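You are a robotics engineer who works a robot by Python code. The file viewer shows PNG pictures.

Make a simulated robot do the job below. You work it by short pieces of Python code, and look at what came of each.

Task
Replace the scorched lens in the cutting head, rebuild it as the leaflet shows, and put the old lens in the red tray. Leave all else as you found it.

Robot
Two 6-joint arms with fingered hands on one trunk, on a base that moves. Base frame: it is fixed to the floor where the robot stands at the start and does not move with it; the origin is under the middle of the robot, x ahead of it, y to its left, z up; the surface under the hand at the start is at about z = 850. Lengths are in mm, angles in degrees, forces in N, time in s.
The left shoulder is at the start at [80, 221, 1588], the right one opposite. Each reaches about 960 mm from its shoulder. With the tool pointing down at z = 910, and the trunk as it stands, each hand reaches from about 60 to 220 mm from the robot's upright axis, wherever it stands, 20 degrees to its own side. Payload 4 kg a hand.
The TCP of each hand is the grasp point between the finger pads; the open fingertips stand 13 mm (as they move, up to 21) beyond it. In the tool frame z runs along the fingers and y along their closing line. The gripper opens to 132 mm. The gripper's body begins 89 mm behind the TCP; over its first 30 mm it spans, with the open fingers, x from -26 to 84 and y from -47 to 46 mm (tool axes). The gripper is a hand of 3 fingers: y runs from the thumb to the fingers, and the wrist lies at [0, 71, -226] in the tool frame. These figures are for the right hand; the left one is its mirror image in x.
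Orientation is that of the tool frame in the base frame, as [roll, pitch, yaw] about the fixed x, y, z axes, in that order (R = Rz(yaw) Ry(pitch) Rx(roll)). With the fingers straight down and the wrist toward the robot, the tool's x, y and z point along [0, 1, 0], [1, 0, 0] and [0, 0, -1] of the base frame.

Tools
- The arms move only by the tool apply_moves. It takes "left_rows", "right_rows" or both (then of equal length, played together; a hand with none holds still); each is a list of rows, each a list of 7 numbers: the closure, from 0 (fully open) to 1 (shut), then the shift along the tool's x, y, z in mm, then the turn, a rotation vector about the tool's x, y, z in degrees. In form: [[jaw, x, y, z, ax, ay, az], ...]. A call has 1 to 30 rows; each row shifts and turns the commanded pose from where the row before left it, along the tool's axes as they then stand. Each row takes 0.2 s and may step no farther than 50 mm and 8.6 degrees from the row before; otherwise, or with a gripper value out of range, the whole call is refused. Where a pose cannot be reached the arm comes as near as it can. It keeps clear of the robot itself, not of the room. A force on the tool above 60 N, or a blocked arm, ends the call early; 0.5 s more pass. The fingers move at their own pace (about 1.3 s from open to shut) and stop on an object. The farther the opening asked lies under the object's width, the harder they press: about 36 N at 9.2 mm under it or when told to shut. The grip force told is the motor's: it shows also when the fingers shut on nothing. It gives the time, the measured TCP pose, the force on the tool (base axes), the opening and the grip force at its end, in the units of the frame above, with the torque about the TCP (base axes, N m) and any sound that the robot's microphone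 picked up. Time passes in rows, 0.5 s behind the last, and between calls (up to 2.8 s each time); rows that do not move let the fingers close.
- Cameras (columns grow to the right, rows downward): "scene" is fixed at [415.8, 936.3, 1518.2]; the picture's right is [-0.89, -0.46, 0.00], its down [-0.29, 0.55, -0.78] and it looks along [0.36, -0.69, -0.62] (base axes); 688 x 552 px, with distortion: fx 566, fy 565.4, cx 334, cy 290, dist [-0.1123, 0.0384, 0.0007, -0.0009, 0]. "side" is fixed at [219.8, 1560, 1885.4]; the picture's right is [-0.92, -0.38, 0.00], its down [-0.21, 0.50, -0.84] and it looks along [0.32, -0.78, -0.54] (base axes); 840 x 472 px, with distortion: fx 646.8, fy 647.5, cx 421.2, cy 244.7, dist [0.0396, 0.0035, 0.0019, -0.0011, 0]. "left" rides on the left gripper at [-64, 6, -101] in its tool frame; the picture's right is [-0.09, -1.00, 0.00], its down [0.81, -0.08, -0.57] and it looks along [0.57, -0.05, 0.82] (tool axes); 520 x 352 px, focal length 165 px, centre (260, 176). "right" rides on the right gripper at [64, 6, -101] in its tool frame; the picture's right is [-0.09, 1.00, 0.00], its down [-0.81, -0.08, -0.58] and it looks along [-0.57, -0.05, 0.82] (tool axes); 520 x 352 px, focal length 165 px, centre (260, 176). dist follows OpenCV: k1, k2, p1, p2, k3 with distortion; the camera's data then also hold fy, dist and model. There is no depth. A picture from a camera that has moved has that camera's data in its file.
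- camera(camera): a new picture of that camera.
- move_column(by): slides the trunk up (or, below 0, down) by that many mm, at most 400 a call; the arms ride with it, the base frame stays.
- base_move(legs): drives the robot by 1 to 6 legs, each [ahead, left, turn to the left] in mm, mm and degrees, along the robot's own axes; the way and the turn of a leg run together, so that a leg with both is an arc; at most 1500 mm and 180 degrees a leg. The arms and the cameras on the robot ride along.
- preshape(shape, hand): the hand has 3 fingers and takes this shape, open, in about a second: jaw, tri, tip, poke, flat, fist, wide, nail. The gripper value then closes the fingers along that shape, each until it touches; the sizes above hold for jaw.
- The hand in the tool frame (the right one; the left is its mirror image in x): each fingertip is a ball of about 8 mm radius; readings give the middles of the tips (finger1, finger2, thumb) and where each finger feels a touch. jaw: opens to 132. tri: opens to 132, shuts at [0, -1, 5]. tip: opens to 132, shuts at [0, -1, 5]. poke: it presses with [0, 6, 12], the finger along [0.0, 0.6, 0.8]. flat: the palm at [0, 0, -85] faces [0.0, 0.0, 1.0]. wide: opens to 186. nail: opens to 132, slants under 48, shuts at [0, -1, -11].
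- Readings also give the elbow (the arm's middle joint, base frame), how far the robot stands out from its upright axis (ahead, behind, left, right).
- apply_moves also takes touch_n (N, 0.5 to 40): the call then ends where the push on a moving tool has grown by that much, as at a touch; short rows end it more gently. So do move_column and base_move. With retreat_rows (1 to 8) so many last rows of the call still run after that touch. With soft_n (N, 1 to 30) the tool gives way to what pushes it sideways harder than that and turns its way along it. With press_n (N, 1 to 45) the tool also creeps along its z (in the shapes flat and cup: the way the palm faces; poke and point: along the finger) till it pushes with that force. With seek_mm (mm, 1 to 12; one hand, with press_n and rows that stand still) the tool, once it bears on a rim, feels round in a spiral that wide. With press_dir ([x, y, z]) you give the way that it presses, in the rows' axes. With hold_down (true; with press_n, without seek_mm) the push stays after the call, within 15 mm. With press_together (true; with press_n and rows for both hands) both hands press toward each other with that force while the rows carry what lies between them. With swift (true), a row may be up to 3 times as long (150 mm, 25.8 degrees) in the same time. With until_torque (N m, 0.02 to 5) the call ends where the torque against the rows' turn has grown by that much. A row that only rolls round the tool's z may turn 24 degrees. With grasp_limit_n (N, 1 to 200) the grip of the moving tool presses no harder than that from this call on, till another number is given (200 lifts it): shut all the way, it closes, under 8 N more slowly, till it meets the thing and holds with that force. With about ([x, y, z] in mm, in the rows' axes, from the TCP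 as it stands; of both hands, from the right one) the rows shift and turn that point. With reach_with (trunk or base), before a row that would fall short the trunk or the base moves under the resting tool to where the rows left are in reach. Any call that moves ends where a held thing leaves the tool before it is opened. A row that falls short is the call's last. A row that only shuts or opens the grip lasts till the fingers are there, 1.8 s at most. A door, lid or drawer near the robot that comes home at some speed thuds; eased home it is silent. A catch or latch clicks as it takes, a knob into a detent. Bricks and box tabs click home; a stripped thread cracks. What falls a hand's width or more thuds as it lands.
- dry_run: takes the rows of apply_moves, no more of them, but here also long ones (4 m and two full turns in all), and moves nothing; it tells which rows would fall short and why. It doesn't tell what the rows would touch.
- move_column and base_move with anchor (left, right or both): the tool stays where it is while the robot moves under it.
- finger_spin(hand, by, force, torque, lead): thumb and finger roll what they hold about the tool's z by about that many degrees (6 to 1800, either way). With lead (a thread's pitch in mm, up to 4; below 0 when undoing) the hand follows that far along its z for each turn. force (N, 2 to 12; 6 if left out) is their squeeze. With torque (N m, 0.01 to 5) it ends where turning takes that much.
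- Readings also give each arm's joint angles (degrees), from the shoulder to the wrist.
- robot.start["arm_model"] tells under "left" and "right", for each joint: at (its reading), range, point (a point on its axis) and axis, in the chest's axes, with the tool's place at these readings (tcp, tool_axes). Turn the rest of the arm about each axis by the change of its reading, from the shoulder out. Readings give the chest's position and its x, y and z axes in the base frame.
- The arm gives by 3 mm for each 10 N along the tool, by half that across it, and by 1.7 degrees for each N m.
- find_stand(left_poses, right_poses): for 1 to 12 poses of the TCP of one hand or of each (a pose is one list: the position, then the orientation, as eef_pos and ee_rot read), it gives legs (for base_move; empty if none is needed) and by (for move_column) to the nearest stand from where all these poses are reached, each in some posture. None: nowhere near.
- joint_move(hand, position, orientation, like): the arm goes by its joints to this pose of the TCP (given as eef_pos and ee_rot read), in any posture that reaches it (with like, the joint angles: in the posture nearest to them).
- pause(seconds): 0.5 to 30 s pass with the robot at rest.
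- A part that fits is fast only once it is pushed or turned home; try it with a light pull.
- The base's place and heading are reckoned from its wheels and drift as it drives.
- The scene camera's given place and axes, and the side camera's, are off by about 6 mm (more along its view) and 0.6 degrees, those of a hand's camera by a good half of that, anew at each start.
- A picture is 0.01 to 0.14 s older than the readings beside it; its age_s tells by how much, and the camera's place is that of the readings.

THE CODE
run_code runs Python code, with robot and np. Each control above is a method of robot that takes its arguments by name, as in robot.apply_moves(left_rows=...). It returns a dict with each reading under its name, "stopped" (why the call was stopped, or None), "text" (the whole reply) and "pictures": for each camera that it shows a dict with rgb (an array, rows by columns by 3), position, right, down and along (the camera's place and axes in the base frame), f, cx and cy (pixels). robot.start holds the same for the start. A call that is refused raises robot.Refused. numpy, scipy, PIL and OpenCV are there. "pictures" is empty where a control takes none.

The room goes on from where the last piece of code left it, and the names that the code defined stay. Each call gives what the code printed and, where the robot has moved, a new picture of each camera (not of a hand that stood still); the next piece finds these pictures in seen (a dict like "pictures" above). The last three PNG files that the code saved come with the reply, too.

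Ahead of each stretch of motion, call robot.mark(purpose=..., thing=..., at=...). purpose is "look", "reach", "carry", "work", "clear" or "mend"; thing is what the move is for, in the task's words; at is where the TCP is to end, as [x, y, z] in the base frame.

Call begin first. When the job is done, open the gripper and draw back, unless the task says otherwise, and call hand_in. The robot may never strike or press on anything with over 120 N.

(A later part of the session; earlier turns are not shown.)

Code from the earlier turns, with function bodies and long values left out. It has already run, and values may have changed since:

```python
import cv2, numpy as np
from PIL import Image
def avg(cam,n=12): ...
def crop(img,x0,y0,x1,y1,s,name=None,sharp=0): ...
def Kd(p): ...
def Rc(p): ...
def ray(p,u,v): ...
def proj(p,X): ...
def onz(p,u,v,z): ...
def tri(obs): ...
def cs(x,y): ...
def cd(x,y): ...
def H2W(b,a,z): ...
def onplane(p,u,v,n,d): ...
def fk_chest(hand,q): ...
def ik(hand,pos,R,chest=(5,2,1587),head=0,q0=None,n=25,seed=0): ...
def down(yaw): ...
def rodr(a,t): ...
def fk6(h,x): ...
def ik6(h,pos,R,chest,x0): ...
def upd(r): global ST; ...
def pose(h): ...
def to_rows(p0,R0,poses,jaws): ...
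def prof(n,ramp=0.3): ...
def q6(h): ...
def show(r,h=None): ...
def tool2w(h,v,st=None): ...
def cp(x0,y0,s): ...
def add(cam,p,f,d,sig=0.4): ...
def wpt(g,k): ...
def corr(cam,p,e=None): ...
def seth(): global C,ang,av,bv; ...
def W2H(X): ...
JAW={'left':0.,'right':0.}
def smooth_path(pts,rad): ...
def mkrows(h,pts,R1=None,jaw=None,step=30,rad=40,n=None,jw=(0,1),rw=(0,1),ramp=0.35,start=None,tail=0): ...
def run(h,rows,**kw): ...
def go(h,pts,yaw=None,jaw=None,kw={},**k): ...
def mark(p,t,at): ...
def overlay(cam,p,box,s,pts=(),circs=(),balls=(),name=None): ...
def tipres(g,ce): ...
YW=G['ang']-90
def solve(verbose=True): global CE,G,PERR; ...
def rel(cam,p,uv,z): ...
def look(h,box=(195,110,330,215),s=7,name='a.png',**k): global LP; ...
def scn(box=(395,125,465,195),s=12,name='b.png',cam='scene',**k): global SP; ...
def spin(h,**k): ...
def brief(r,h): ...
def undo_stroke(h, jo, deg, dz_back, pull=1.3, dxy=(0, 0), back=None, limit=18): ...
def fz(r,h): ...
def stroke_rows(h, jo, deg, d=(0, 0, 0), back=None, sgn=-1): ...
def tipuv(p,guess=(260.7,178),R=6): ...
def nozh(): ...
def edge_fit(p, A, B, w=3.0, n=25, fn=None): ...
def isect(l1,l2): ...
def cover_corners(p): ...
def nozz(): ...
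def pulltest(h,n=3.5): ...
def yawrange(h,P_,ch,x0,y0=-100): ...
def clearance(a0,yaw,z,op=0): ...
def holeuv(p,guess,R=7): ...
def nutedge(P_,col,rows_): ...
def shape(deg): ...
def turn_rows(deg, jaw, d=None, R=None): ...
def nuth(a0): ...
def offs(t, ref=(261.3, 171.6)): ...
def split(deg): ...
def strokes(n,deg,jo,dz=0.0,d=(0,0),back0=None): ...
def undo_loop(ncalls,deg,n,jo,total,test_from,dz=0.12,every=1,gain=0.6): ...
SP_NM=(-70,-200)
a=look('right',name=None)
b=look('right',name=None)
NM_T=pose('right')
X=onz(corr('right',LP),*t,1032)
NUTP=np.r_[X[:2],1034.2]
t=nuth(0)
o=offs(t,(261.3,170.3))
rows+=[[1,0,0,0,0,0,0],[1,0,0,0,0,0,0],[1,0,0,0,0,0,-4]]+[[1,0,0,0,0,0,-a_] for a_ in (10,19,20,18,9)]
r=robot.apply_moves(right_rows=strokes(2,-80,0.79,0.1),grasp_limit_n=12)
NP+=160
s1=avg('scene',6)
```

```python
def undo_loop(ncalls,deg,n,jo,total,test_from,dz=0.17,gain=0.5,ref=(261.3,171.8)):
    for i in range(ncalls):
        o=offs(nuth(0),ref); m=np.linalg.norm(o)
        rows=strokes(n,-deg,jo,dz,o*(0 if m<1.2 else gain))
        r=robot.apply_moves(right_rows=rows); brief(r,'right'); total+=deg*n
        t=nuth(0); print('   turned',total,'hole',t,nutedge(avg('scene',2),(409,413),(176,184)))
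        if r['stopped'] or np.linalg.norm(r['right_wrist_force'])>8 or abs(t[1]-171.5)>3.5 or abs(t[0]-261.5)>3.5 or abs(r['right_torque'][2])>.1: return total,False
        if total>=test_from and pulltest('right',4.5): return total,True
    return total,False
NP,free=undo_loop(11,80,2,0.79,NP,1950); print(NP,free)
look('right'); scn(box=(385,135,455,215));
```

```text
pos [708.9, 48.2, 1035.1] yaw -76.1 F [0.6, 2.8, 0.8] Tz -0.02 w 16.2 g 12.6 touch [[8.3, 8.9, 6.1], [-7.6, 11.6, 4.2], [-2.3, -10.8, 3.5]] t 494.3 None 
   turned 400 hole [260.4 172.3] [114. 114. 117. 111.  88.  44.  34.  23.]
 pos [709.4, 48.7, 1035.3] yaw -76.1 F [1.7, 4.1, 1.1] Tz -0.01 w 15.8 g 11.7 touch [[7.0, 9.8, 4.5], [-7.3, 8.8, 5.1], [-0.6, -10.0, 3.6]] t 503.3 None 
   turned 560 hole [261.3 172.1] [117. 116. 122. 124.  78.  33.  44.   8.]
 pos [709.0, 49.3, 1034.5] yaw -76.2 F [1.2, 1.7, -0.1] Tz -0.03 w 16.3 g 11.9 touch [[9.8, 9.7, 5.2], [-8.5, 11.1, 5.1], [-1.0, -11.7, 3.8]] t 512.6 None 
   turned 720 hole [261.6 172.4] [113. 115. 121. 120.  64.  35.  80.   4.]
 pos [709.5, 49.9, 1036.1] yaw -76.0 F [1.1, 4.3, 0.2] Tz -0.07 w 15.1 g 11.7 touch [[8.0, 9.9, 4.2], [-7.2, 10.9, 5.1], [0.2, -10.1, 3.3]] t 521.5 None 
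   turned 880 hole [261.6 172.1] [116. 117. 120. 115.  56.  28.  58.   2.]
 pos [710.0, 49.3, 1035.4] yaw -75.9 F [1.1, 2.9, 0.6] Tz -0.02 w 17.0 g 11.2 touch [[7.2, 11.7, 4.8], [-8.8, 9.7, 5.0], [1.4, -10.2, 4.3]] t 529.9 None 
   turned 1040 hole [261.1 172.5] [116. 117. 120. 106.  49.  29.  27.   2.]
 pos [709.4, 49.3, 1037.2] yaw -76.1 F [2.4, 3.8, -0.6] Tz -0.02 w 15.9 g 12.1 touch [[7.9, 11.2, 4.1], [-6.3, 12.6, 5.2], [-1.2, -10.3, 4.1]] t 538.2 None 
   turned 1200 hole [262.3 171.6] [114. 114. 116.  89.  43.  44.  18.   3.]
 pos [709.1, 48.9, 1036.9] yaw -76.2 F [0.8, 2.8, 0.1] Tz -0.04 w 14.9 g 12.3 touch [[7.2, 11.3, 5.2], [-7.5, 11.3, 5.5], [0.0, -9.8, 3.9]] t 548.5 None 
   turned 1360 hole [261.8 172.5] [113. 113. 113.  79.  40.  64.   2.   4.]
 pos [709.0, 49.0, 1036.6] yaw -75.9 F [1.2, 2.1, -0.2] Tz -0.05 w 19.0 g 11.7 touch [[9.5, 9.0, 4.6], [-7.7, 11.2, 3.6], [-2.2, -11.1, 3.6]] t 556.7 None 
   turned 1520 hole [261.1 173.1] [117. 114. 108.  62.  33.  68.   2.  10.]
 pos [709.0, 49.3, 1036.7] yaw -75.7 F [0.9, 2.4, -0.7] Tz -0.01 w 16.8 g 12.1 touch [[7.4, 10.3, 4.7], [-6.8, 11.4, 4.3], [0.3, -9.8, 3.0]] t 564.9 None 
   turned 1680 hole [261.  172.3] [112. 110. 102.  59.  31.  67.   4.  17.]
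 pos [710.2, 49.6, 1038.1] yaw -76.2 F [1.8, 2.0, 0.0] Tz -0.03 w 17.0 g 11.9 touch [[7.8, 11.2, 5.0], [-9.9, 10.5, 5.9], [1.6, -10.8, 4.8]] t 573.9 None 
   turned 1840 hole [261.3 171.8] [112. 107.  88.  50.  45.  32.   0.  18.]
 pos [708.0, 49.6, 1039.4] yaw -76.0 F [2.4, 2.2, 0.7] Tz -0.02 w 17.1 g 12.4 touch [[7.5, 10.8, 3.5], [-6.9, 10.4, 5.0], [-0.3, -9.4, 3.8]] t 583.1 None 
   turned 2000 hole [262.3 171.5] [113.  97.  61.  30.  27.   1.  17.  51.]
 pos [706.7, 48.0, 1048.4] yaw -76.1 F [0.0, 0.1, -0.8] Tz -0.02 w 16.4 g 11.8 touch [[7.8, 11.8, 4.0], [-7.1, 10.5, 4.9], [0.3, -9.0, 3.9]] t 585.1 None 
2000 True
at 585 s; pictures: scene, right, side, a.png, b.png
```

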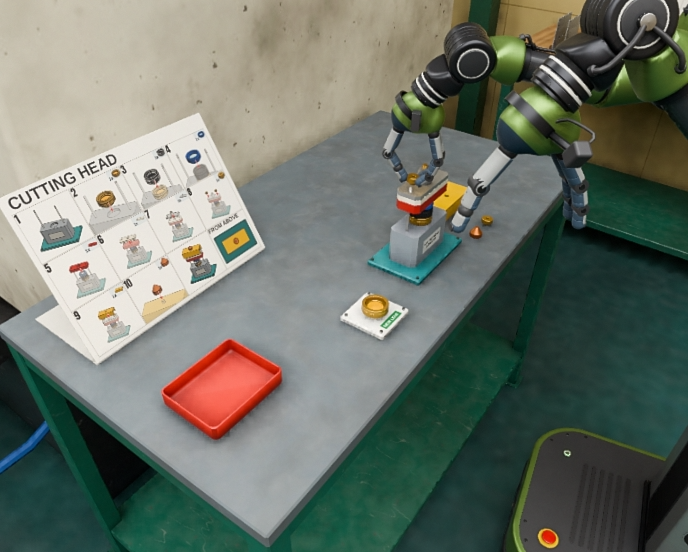

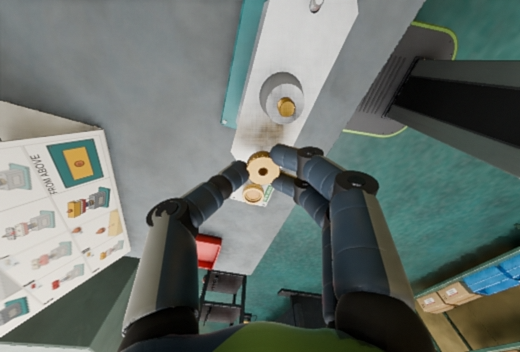

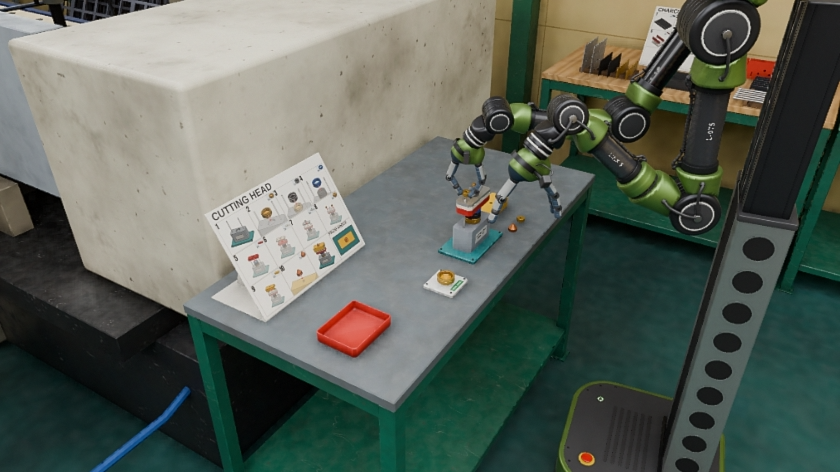

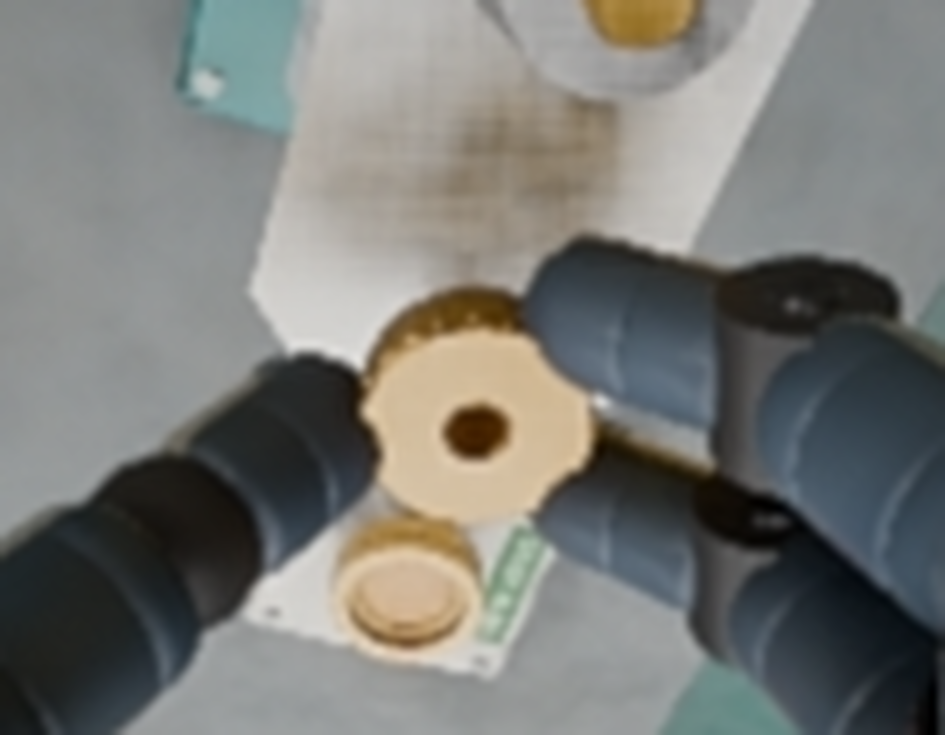

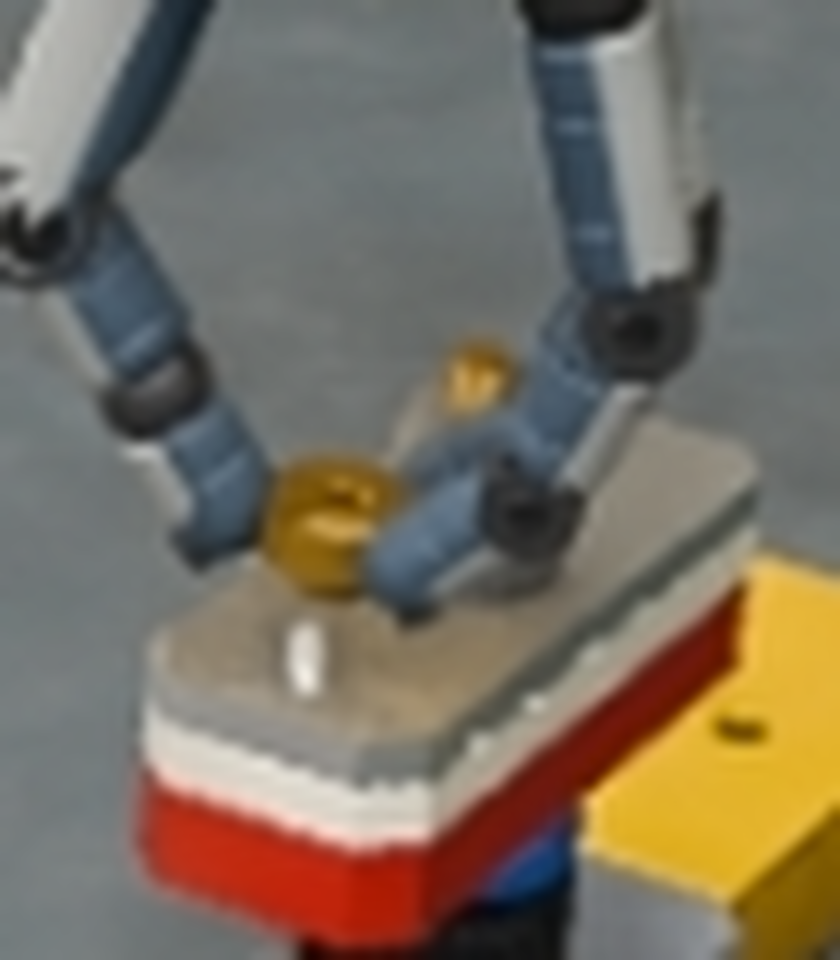

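```python
SP_NP=(-70,-255)
mark('carry','left-hand nut: set it aside on the table',H2W(*SP_NP,865))
r=go('right',[H2W(-3,48,1082),H2W(-35,-90,1082),H2W(*SP_NP,1000),H2W(*SP_NP,872)],-108,step=30,rad=[22,60,60],rw=(0.05,0.6))
r=robot.apply_moves(right_rows=[[1,0,0,1.2,0,0,0]]*12,touch_n=2); brief(r,'right')
a=look('right',name=None)
mark('clear','left-hand nut',pose('right')[0]+[0,0,30])
if r['stopped']:
    r=robot.apply_moves(right_rows=[[0.76,0,0,0,0,0,0]]); JAW['right']=.76; brief(r,'right')
NP_T=pose('right')
b=look('right',name=None); NP_PIC=LP; print(holeuv(LP,(262,172))); Image.fromarray(np.hstack([a,b])).save('a.png')
scn(box=(385,155,465,250),name='b.png'); Sy=SP
Ly=avg('left',8); crop(Ly['rgb'],205,190,285,285,10,'c.png');
```

```text
right pos [593.0, -241.8, 873.3] rot [-179.7, 0.0, -107.9] F [-0.4, 0.8, -0.9] T [-0.03, 0.0, -0.05] w 16.0 g 12.1 tips [[11.9, 15.9, 4.8], [-11.5, 15.2, 4.0], [0.0, -16.0, 3.4]]
t 590.2 stopped None | chest axes: [[1.0, 0.0004, -0.0014], [-0.0004, 1.0, -0.0001], [0.0014, 0.0001, 1.0]]
  >> ["right joints allow a turn about the tool's z of: [340.0, -10.0]"] ['right_touch: [[8.4, 12.3, 3.7], [-6.5, 10.9, 5.4], [0.1, -8.9, 4.4]]']
  H: [ -66.9 -255.8  873.3]
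 pos [591.2, -241.6, 864.9] yaw -107.9 F [0.4, -0.2, 0.1] Tz 0.0 w 16.4 g 11.5 touch [[7.4, 11.0, 4.4], [-6.9, 10.5, 3.7], [0.5, -10.4, 4.2]] t 592.7 stopped in row 10 (right hand): the force on the tool changed by as much as was asked; the commanded pose now lies on the row's line, as far along as the tool got 
 pos [591.1, -241.5, 865.1] yaw -107.9 F [0.13, 0.09, 0.09] Tz 0.03 w 31.3 g 0.1 touch None t 593.9 None 
[261.7 171.2]
at 594 s; pictures: scene, right, side, a.png, b.png, c.png
```

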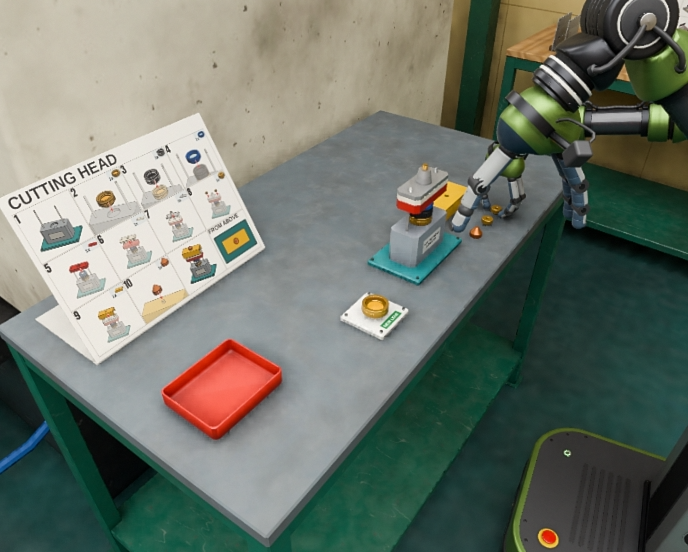

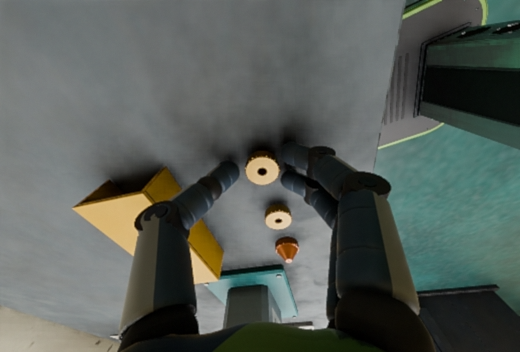

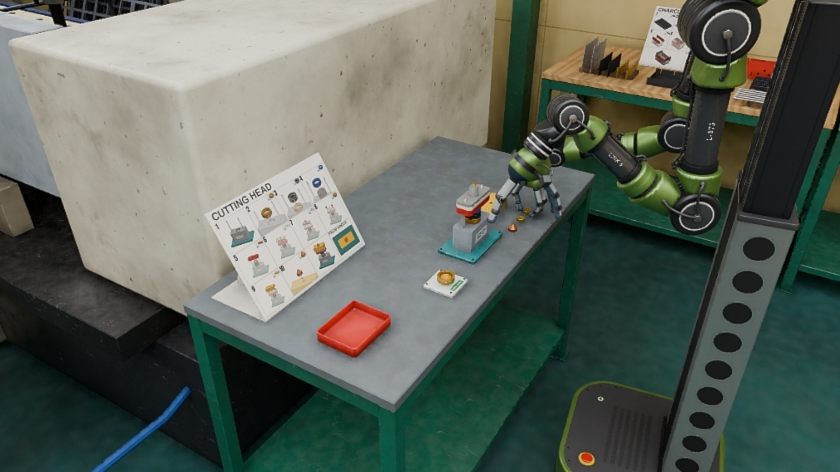

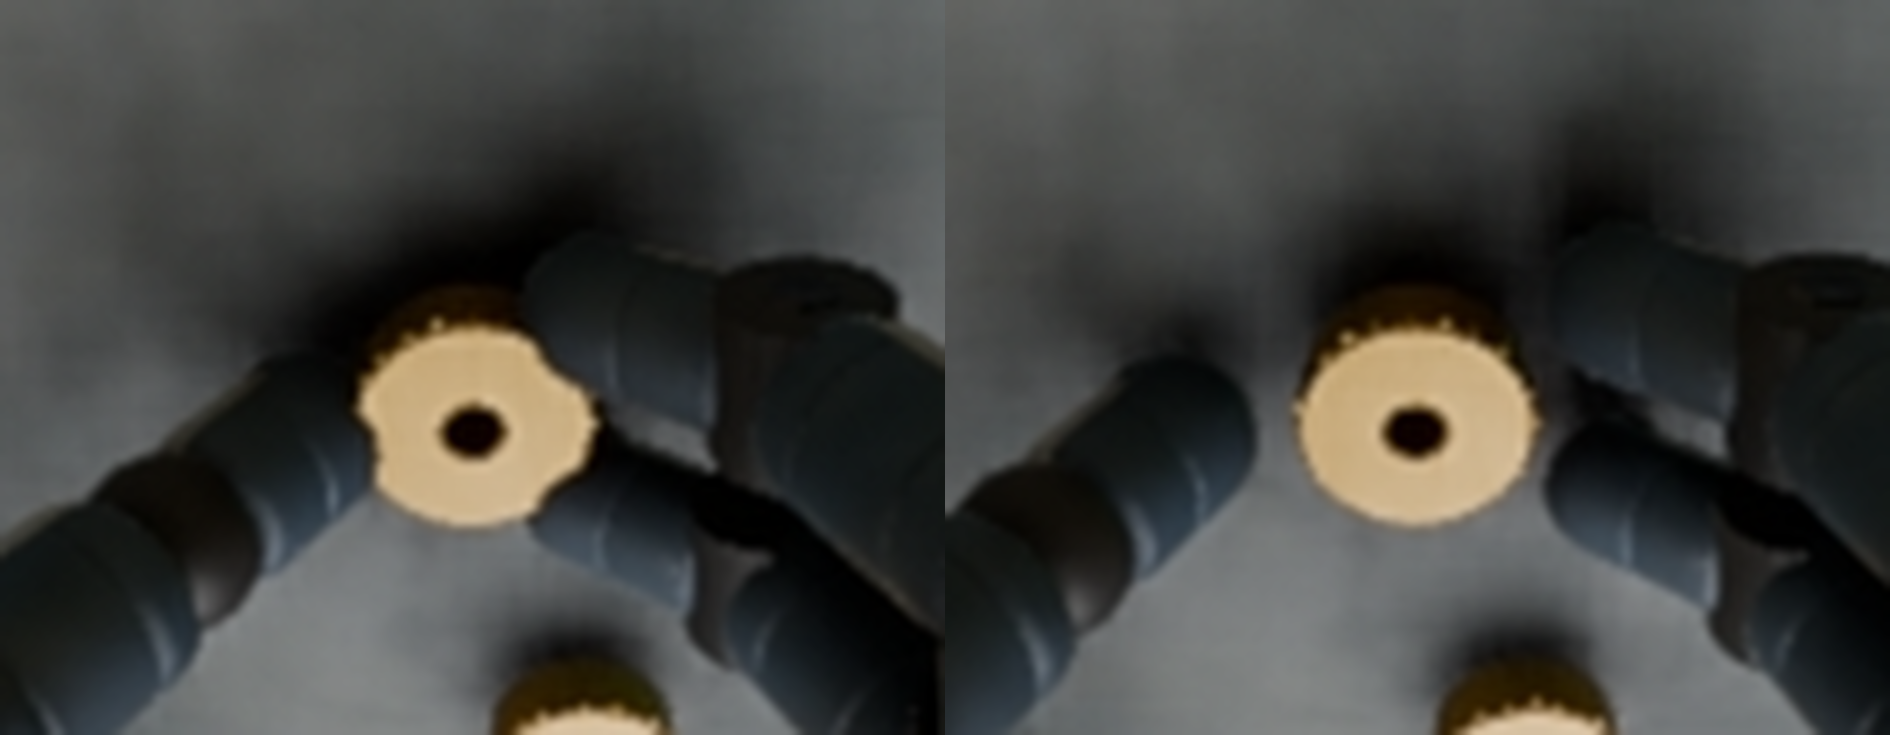

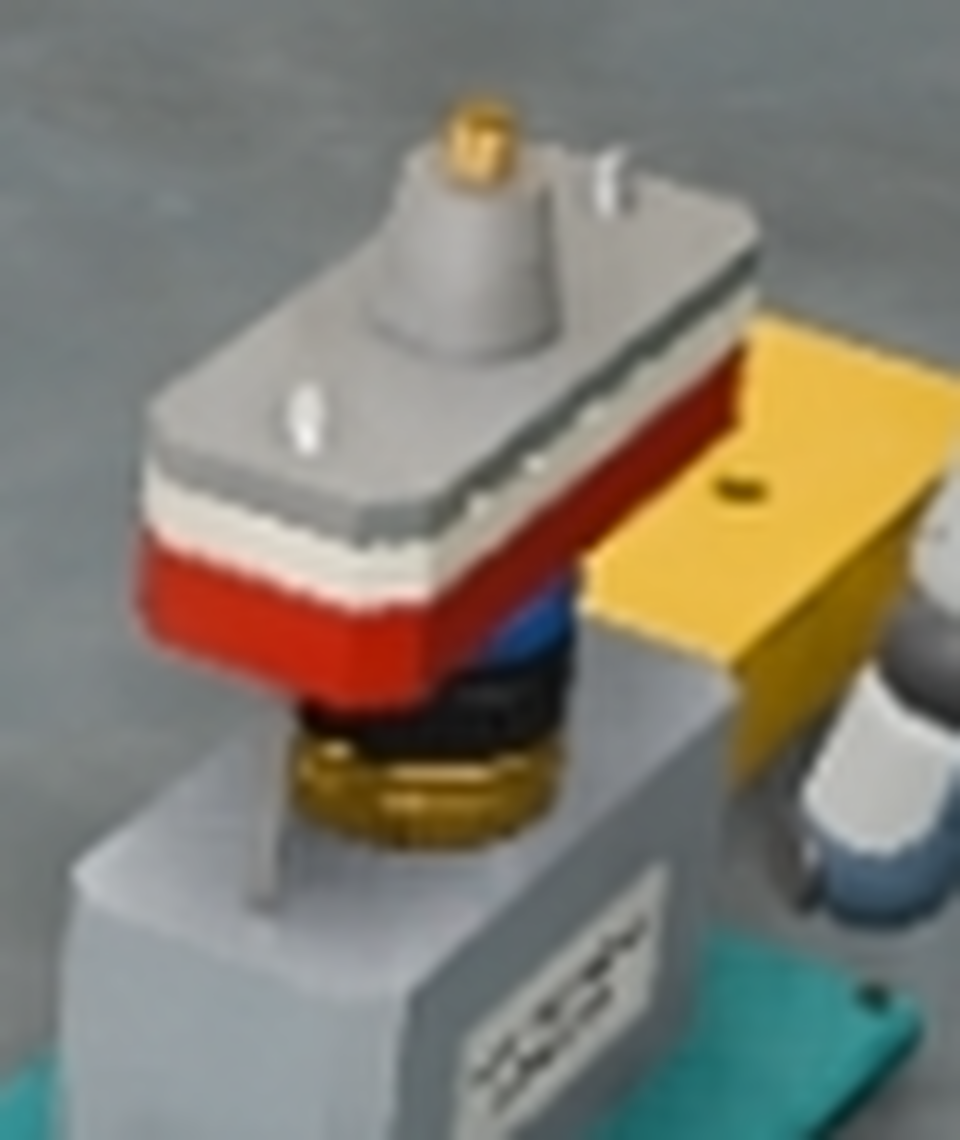

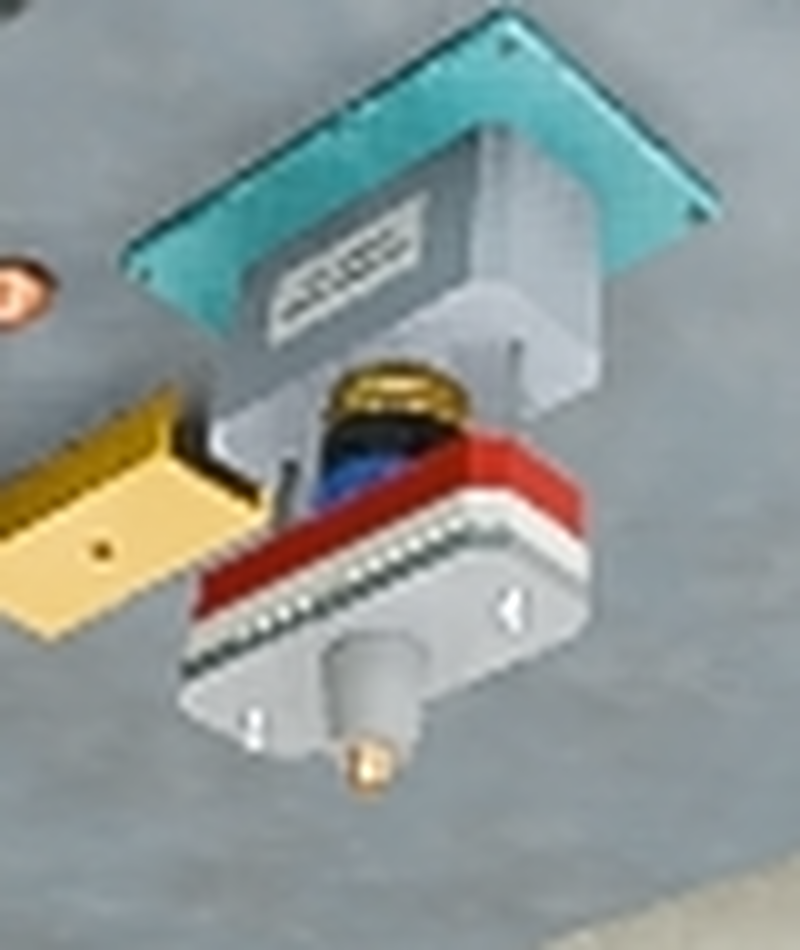

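```python
mark('reach','red plate with the white and grey plates on it',H2W(0,-1,997))
r=go('right',[H2W(*SP_NP,930),H2W(-25,-115,1062),H2W(0,-1,1062),H2W(0,-1,1035)],YW,jaw=0.42,step=30,rad=[30,60,25],jw=(0.12,0.6),rw=(0.4,1),tail=1)
r=robot.move_column(by=-175,anchor='right'); brief(r,'right'); print(r['chest position'],r['left_eef_pos'])
look('right',box=(190,60,330,260),s=6,circs=[(H2W(0,s*50,z),2.4) for s in(1,-1) for z in (1018.3,1027)]+[(H2W(0,0,1053),4)]); PL0=LP
```

```text
right pos [702.6, -0.7, 1035.6] rot [179.8, -0.3, -99.4] F [0.1, 0.5, -0.2] T [-0.03, 0.01, 0.0] w 76.8 g 0.0 tips [[11.8, 45.9, 5.9], [-12.2, 45.9, 4.6], [-0.2, -47.4, 3.9]]
t 598.1 stopped None | chest axes: [[1.0, 0.0004, -0.0019], [-0.0004, 1.0, -0.0006], [0.0019, 0.0006, 1.0]]
  >> ["right joints allow a turn about the tool's z of: [100.0, -20.0]"] []
  H: [   2.    -0.1 1035.6]
 pos [703.0, -0.6, 1035.8] yaw -99.4 F [0.0, 0.6, -0.4] Tz 0.01 w 76.8 g 0.0 touch None t 601.5 None 
[105.1, 0.9, 1408.9] [477.9, 330.6, 1001.7]
at 601 s; pictures: scene, right, left, side, a.png
```

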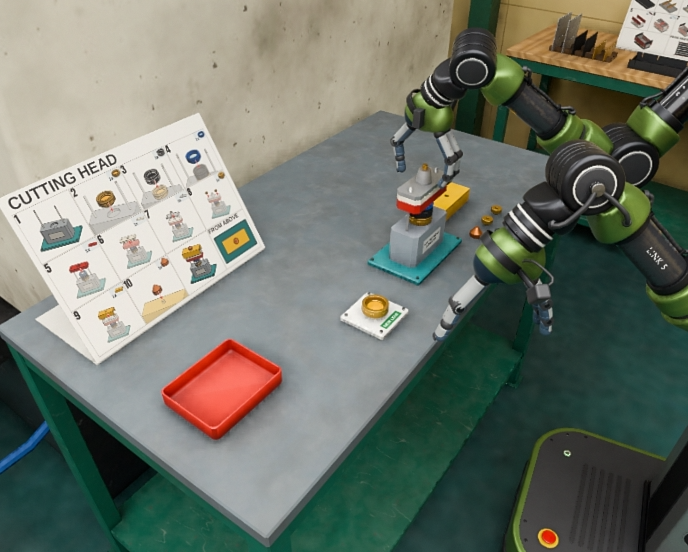

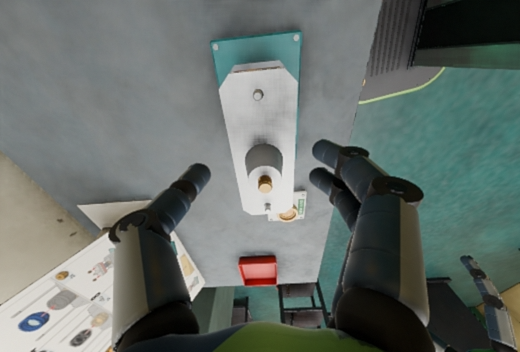

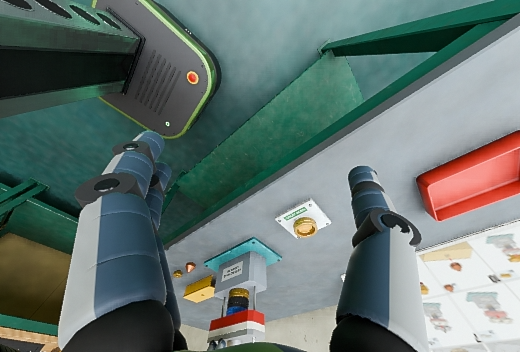

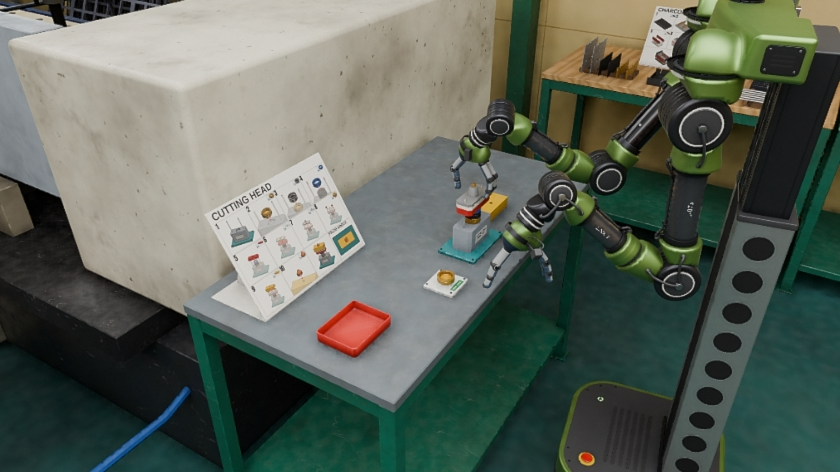

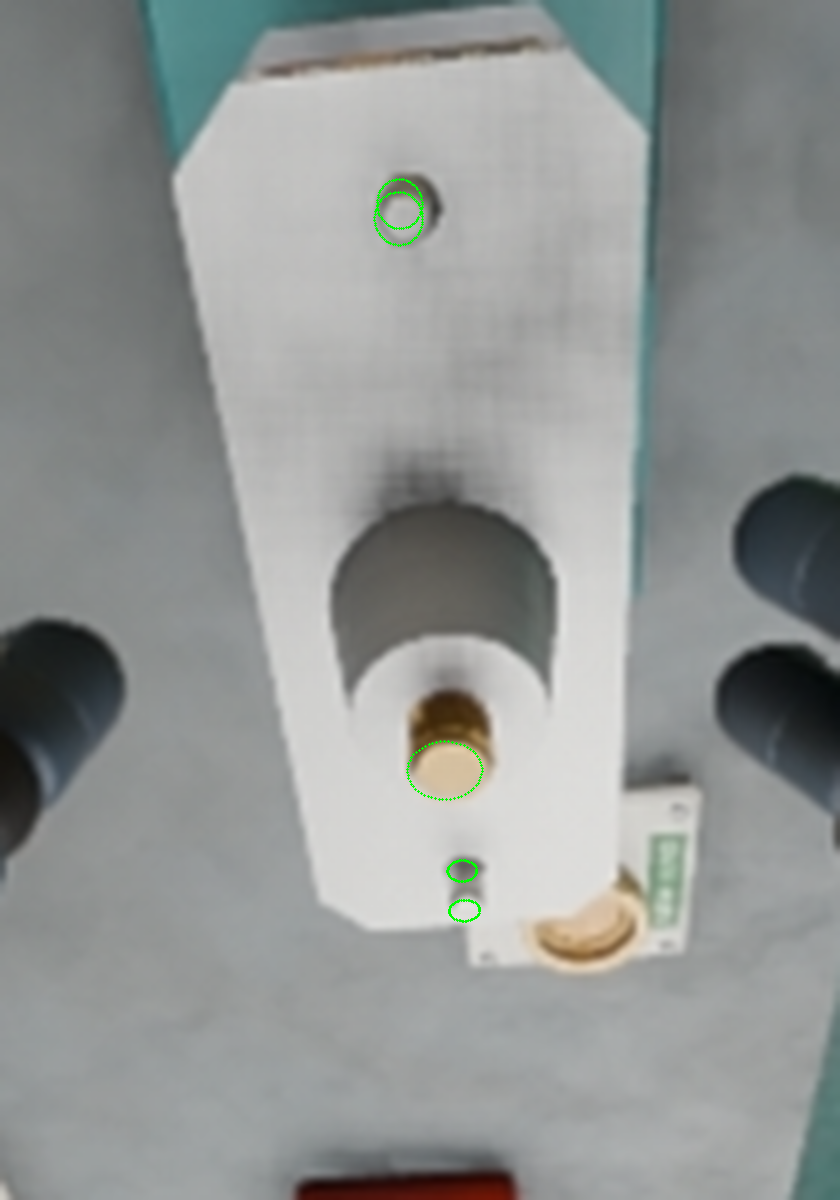

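```python
PL0=avg('right',12); q=corr('right',PL0)
a=crop(PL0['rgb'],246,83,270,107,30); b=crop(PL0['rgb'],256,194,280,218,30)
Image.fromarray(np.hstack([a,b])).save('a.png')
f6=cp(190,60,6)
for k,uv in dict(c1=(173,178),c2=(237,84),c3=(566,48),c4=(648,135),c5=(321,903),c6=(366,929),hole=(409,206)).items(): print(k,W2H(onz(q,*f6(*uv),1018.3)))
print('stud',W2H(onz(q,*f6(450,770),1053)))
gray=lambda im:im.sum(2)
for A,B in (((180,230),(310,860)),((646,170),(625,760))):
    ln=edge_fit(PL0,f6(*A),f6(*B),w=2.5,fn=lambda im:im[...,0]); a_=W2H(onz(q,*(ln[0]-30*ln[1]),1018.3)); b_=W2H(onz(q,*(ln[0]+30*ln[1]),1018.3)); print(a_,b_,np.degrees(np.arctan2(*(b_-a_)[[1,0]]))%180)
```

```text
c1 [  23.5  -54.7 1018.3]
c2 [  15.2  -62.4 1018.3]
c3 [ -17.8  -62.4 1018.3]
c4 [ -26.2  -54.1 1018.3]
c5 [  24.3   55.1 1018.3]
c6 [  17.5   62.3 1018.3]
hole [  -1.   -49.8 1018.3]
stud [  -0.6   -0.1 1053. ]
[  23.9  -34.8 1018.3] [  24.3   16.7 1018.3] 89.53677115753236
[ -25.8    8.2 1018.3] [ -26.2  -39.4 1018.3] 89.4410434233311
at 601 s; pictures: a.png
```

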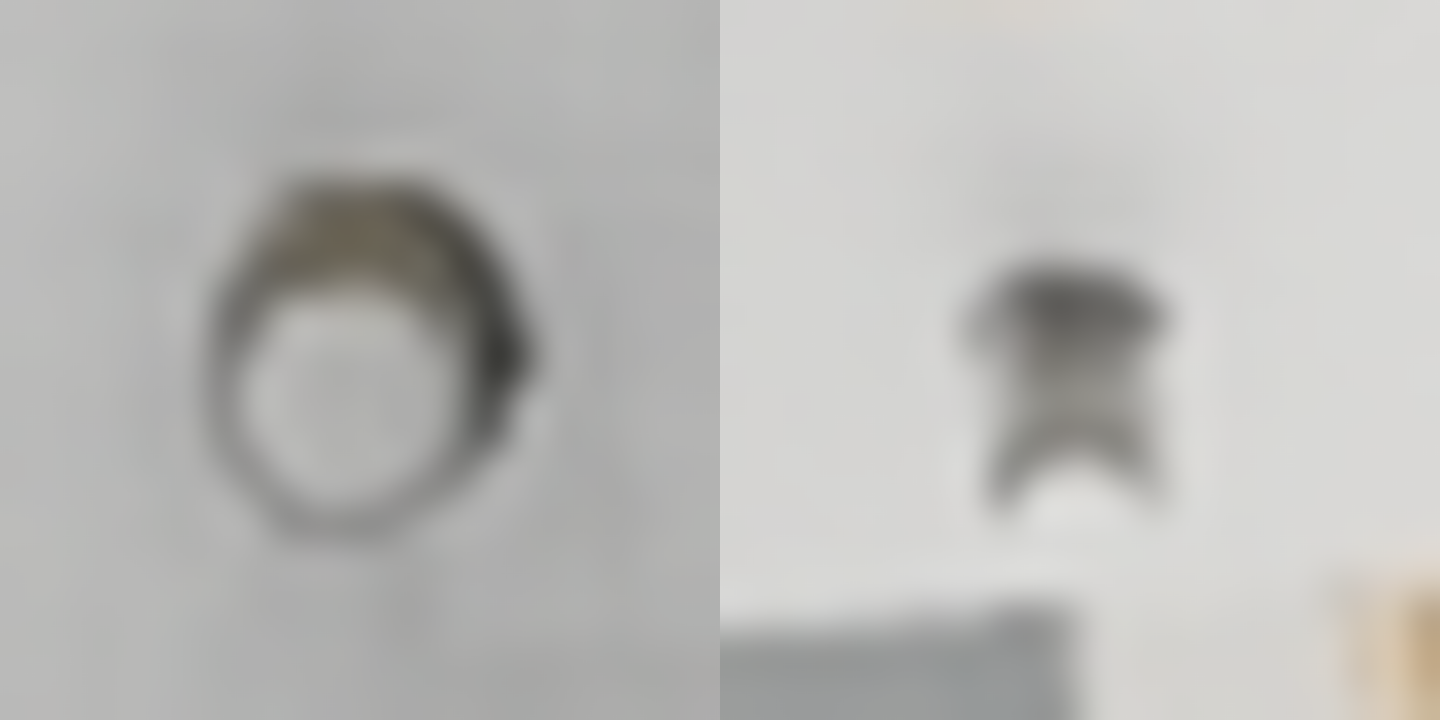

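```python
rm=onz(q,*cp(246,83,30)(350,400),1027); rp=onz(q,*cp(256,194,30)(355,510),1027); print(W2H(rm),W2H(rp),np.degrees(np.arctan2(*(rp-rm)[[1,0]])))
YP=-99.7
r=go('right',[H2W(-0.6,-0.1,1020),H2W(-0.6,-0.1,997.5)],YP,jaw=0.48,step=12,rad=10,tail=2)
look('right',box=(170,50,350,290),s=5); scn(box=(385,155,465,250),name='b.png');
q=corr('right',LP); print('stud expected',(proj(q,H2W(-0.6,-0.1,1053))[0]-[170,50]+.5)*5)
```

```text
[  -0.7  -50.1 1027. ] [  -0.4   48.9 1027. ] 80.4492715265929
right pos [701.0, 0.4, 995.9] rot [-180.0, -0.1, -99.5] F [0.0, 0.7, -0.2] T [0.0, 0.02, -0.02] w 69.8 g 0.1 tips [[12.4, 42.7, 5.5], [-11.9, 43.7, 4.7], [-0.1, -43.7, 4.3]]
t 603.2 stopped None | chest axes: [[1.0, 0.0004, -0.0019], [-0.0004, 1.0, -0.0007], [0.0019, 0.0007, 1.0]]
  >> ["right joints allow a turn about the tool's z of: [60.0, -20.0]"] ['right_mean force: [0.01, -0.23, 0.06]']
  H: [  0.2   0.8 995.9]
stud expected [457.6 962. ]
at 603 s; pictures: scene, right, side, a.png, b.png
```

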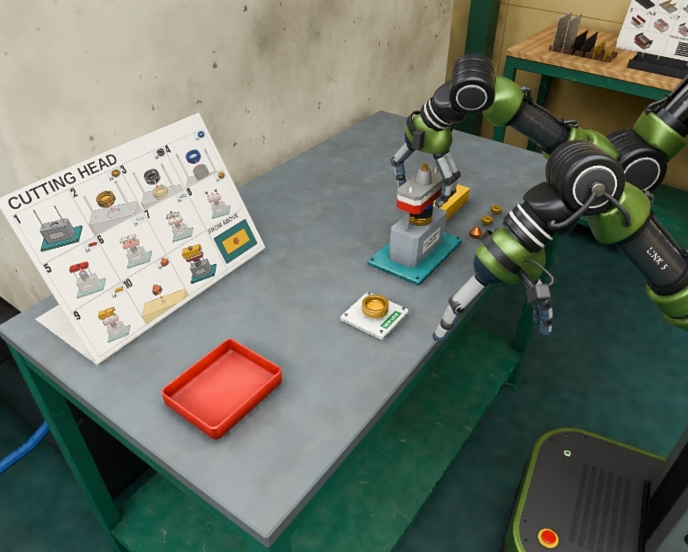

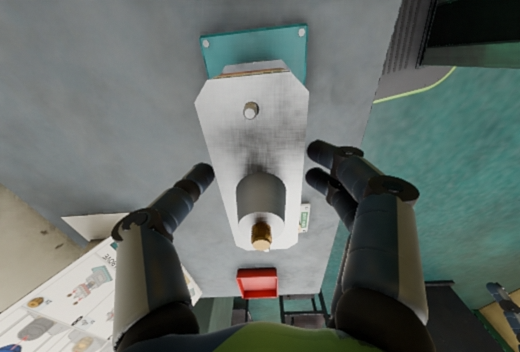

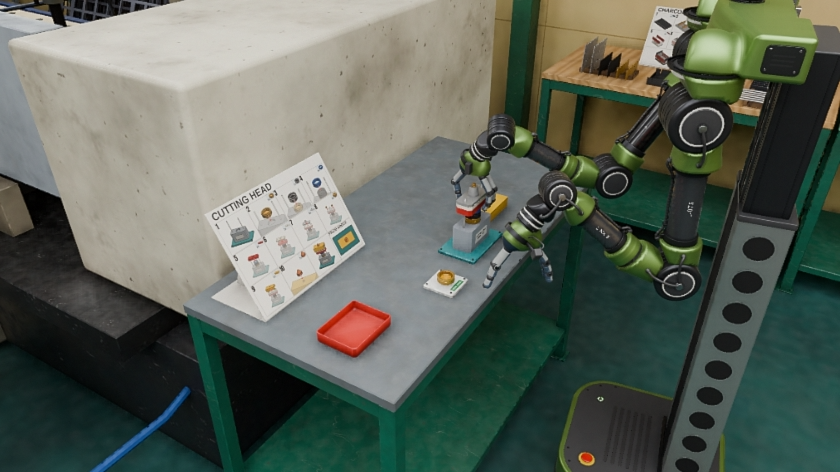

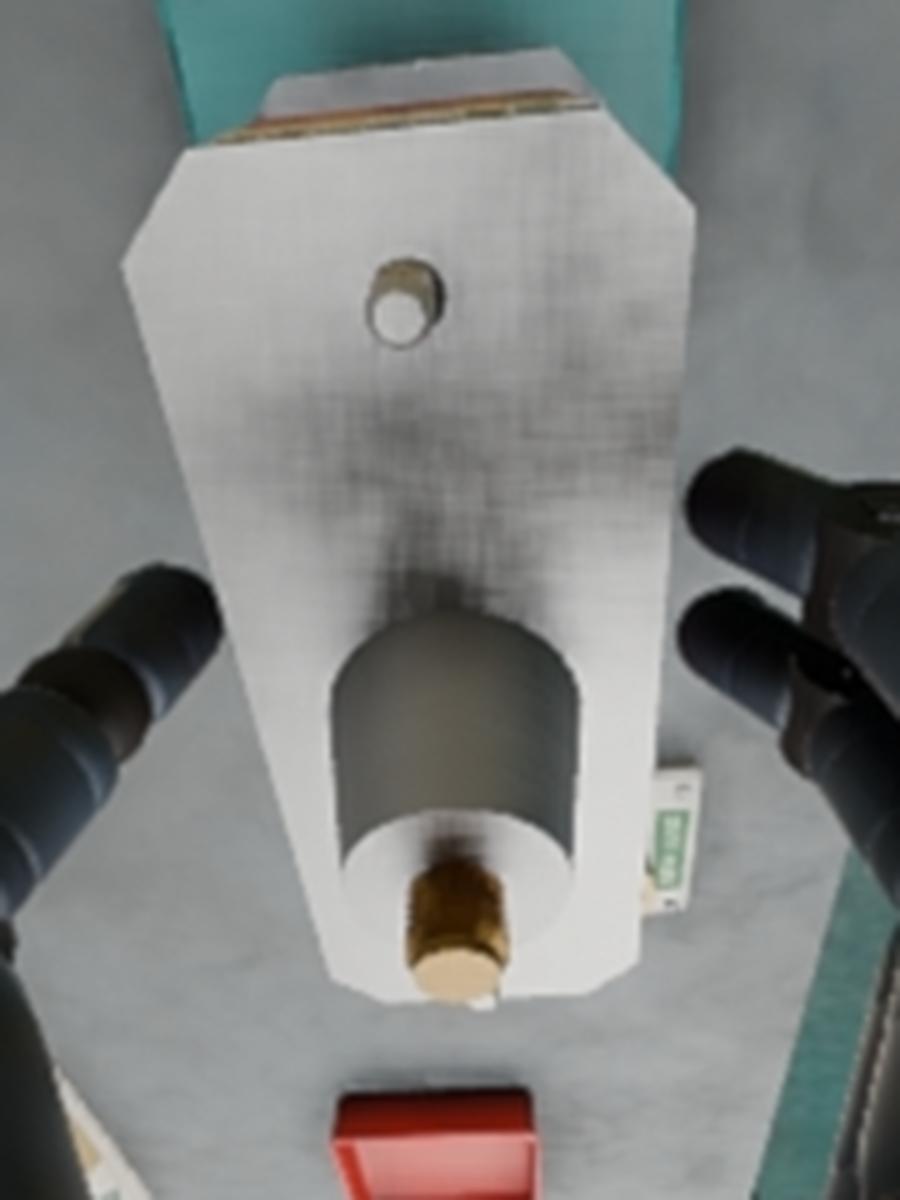

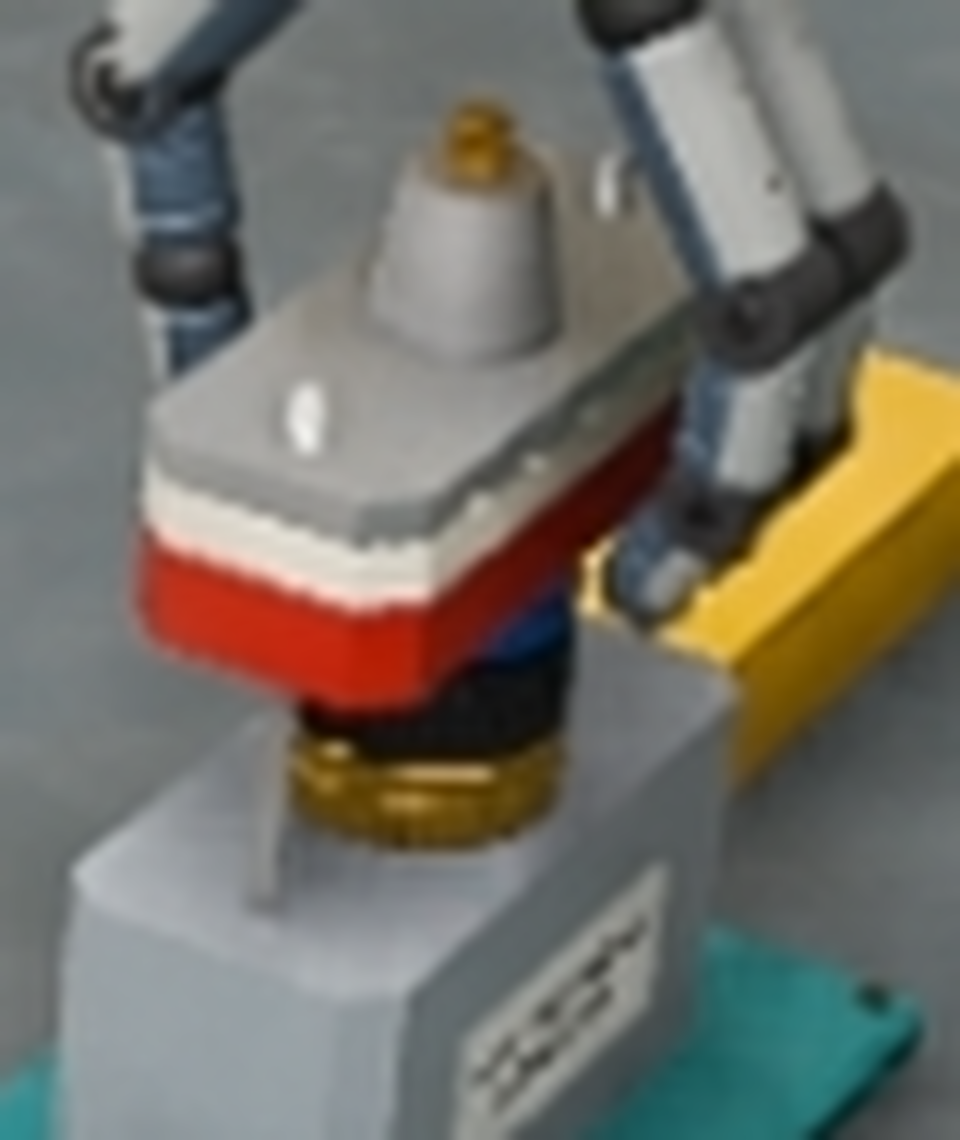

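```python
PLa=avg('right',10); PLa_pose=pose('right')
r=robot.apply_moves(right_rows=[[0.54,0,0.4,-1.8,0,0,0],[1,0,0,0,0,0,0],[1,0,0,0,0,0,0],[1,0,0,0,0,0,0],[1,0,0,0,0,0,0]],grasp_limit_n=28); JAW['right']=1; brief(r,'right'); print(r['right_torque'],r['right_ee_rot'])
PL_HOME=pose('right'); PL1=avg('right',10)
crop(PL1['rgb'],170,10,350,290,4,'a.png'); scn(box=(385,155,465,250),name='b.png');
```

```text
pos [699.9, -0.4, 995.9] yaw -99.5 F [1.61, 0.08, -0.08] Tz -0.04 w 45.8 g 27.6 touch [[11.6, 26.8, 5.3], [-11.9, 26.2, 5.6], [-0.2, -24.3, 3.3]] t 605.0 None 
[-0.01, 0.09, -0.04] [179.9, -0.1, -99.5]
at 605 s; pictures: scene, right, side, a.png, b.png
```

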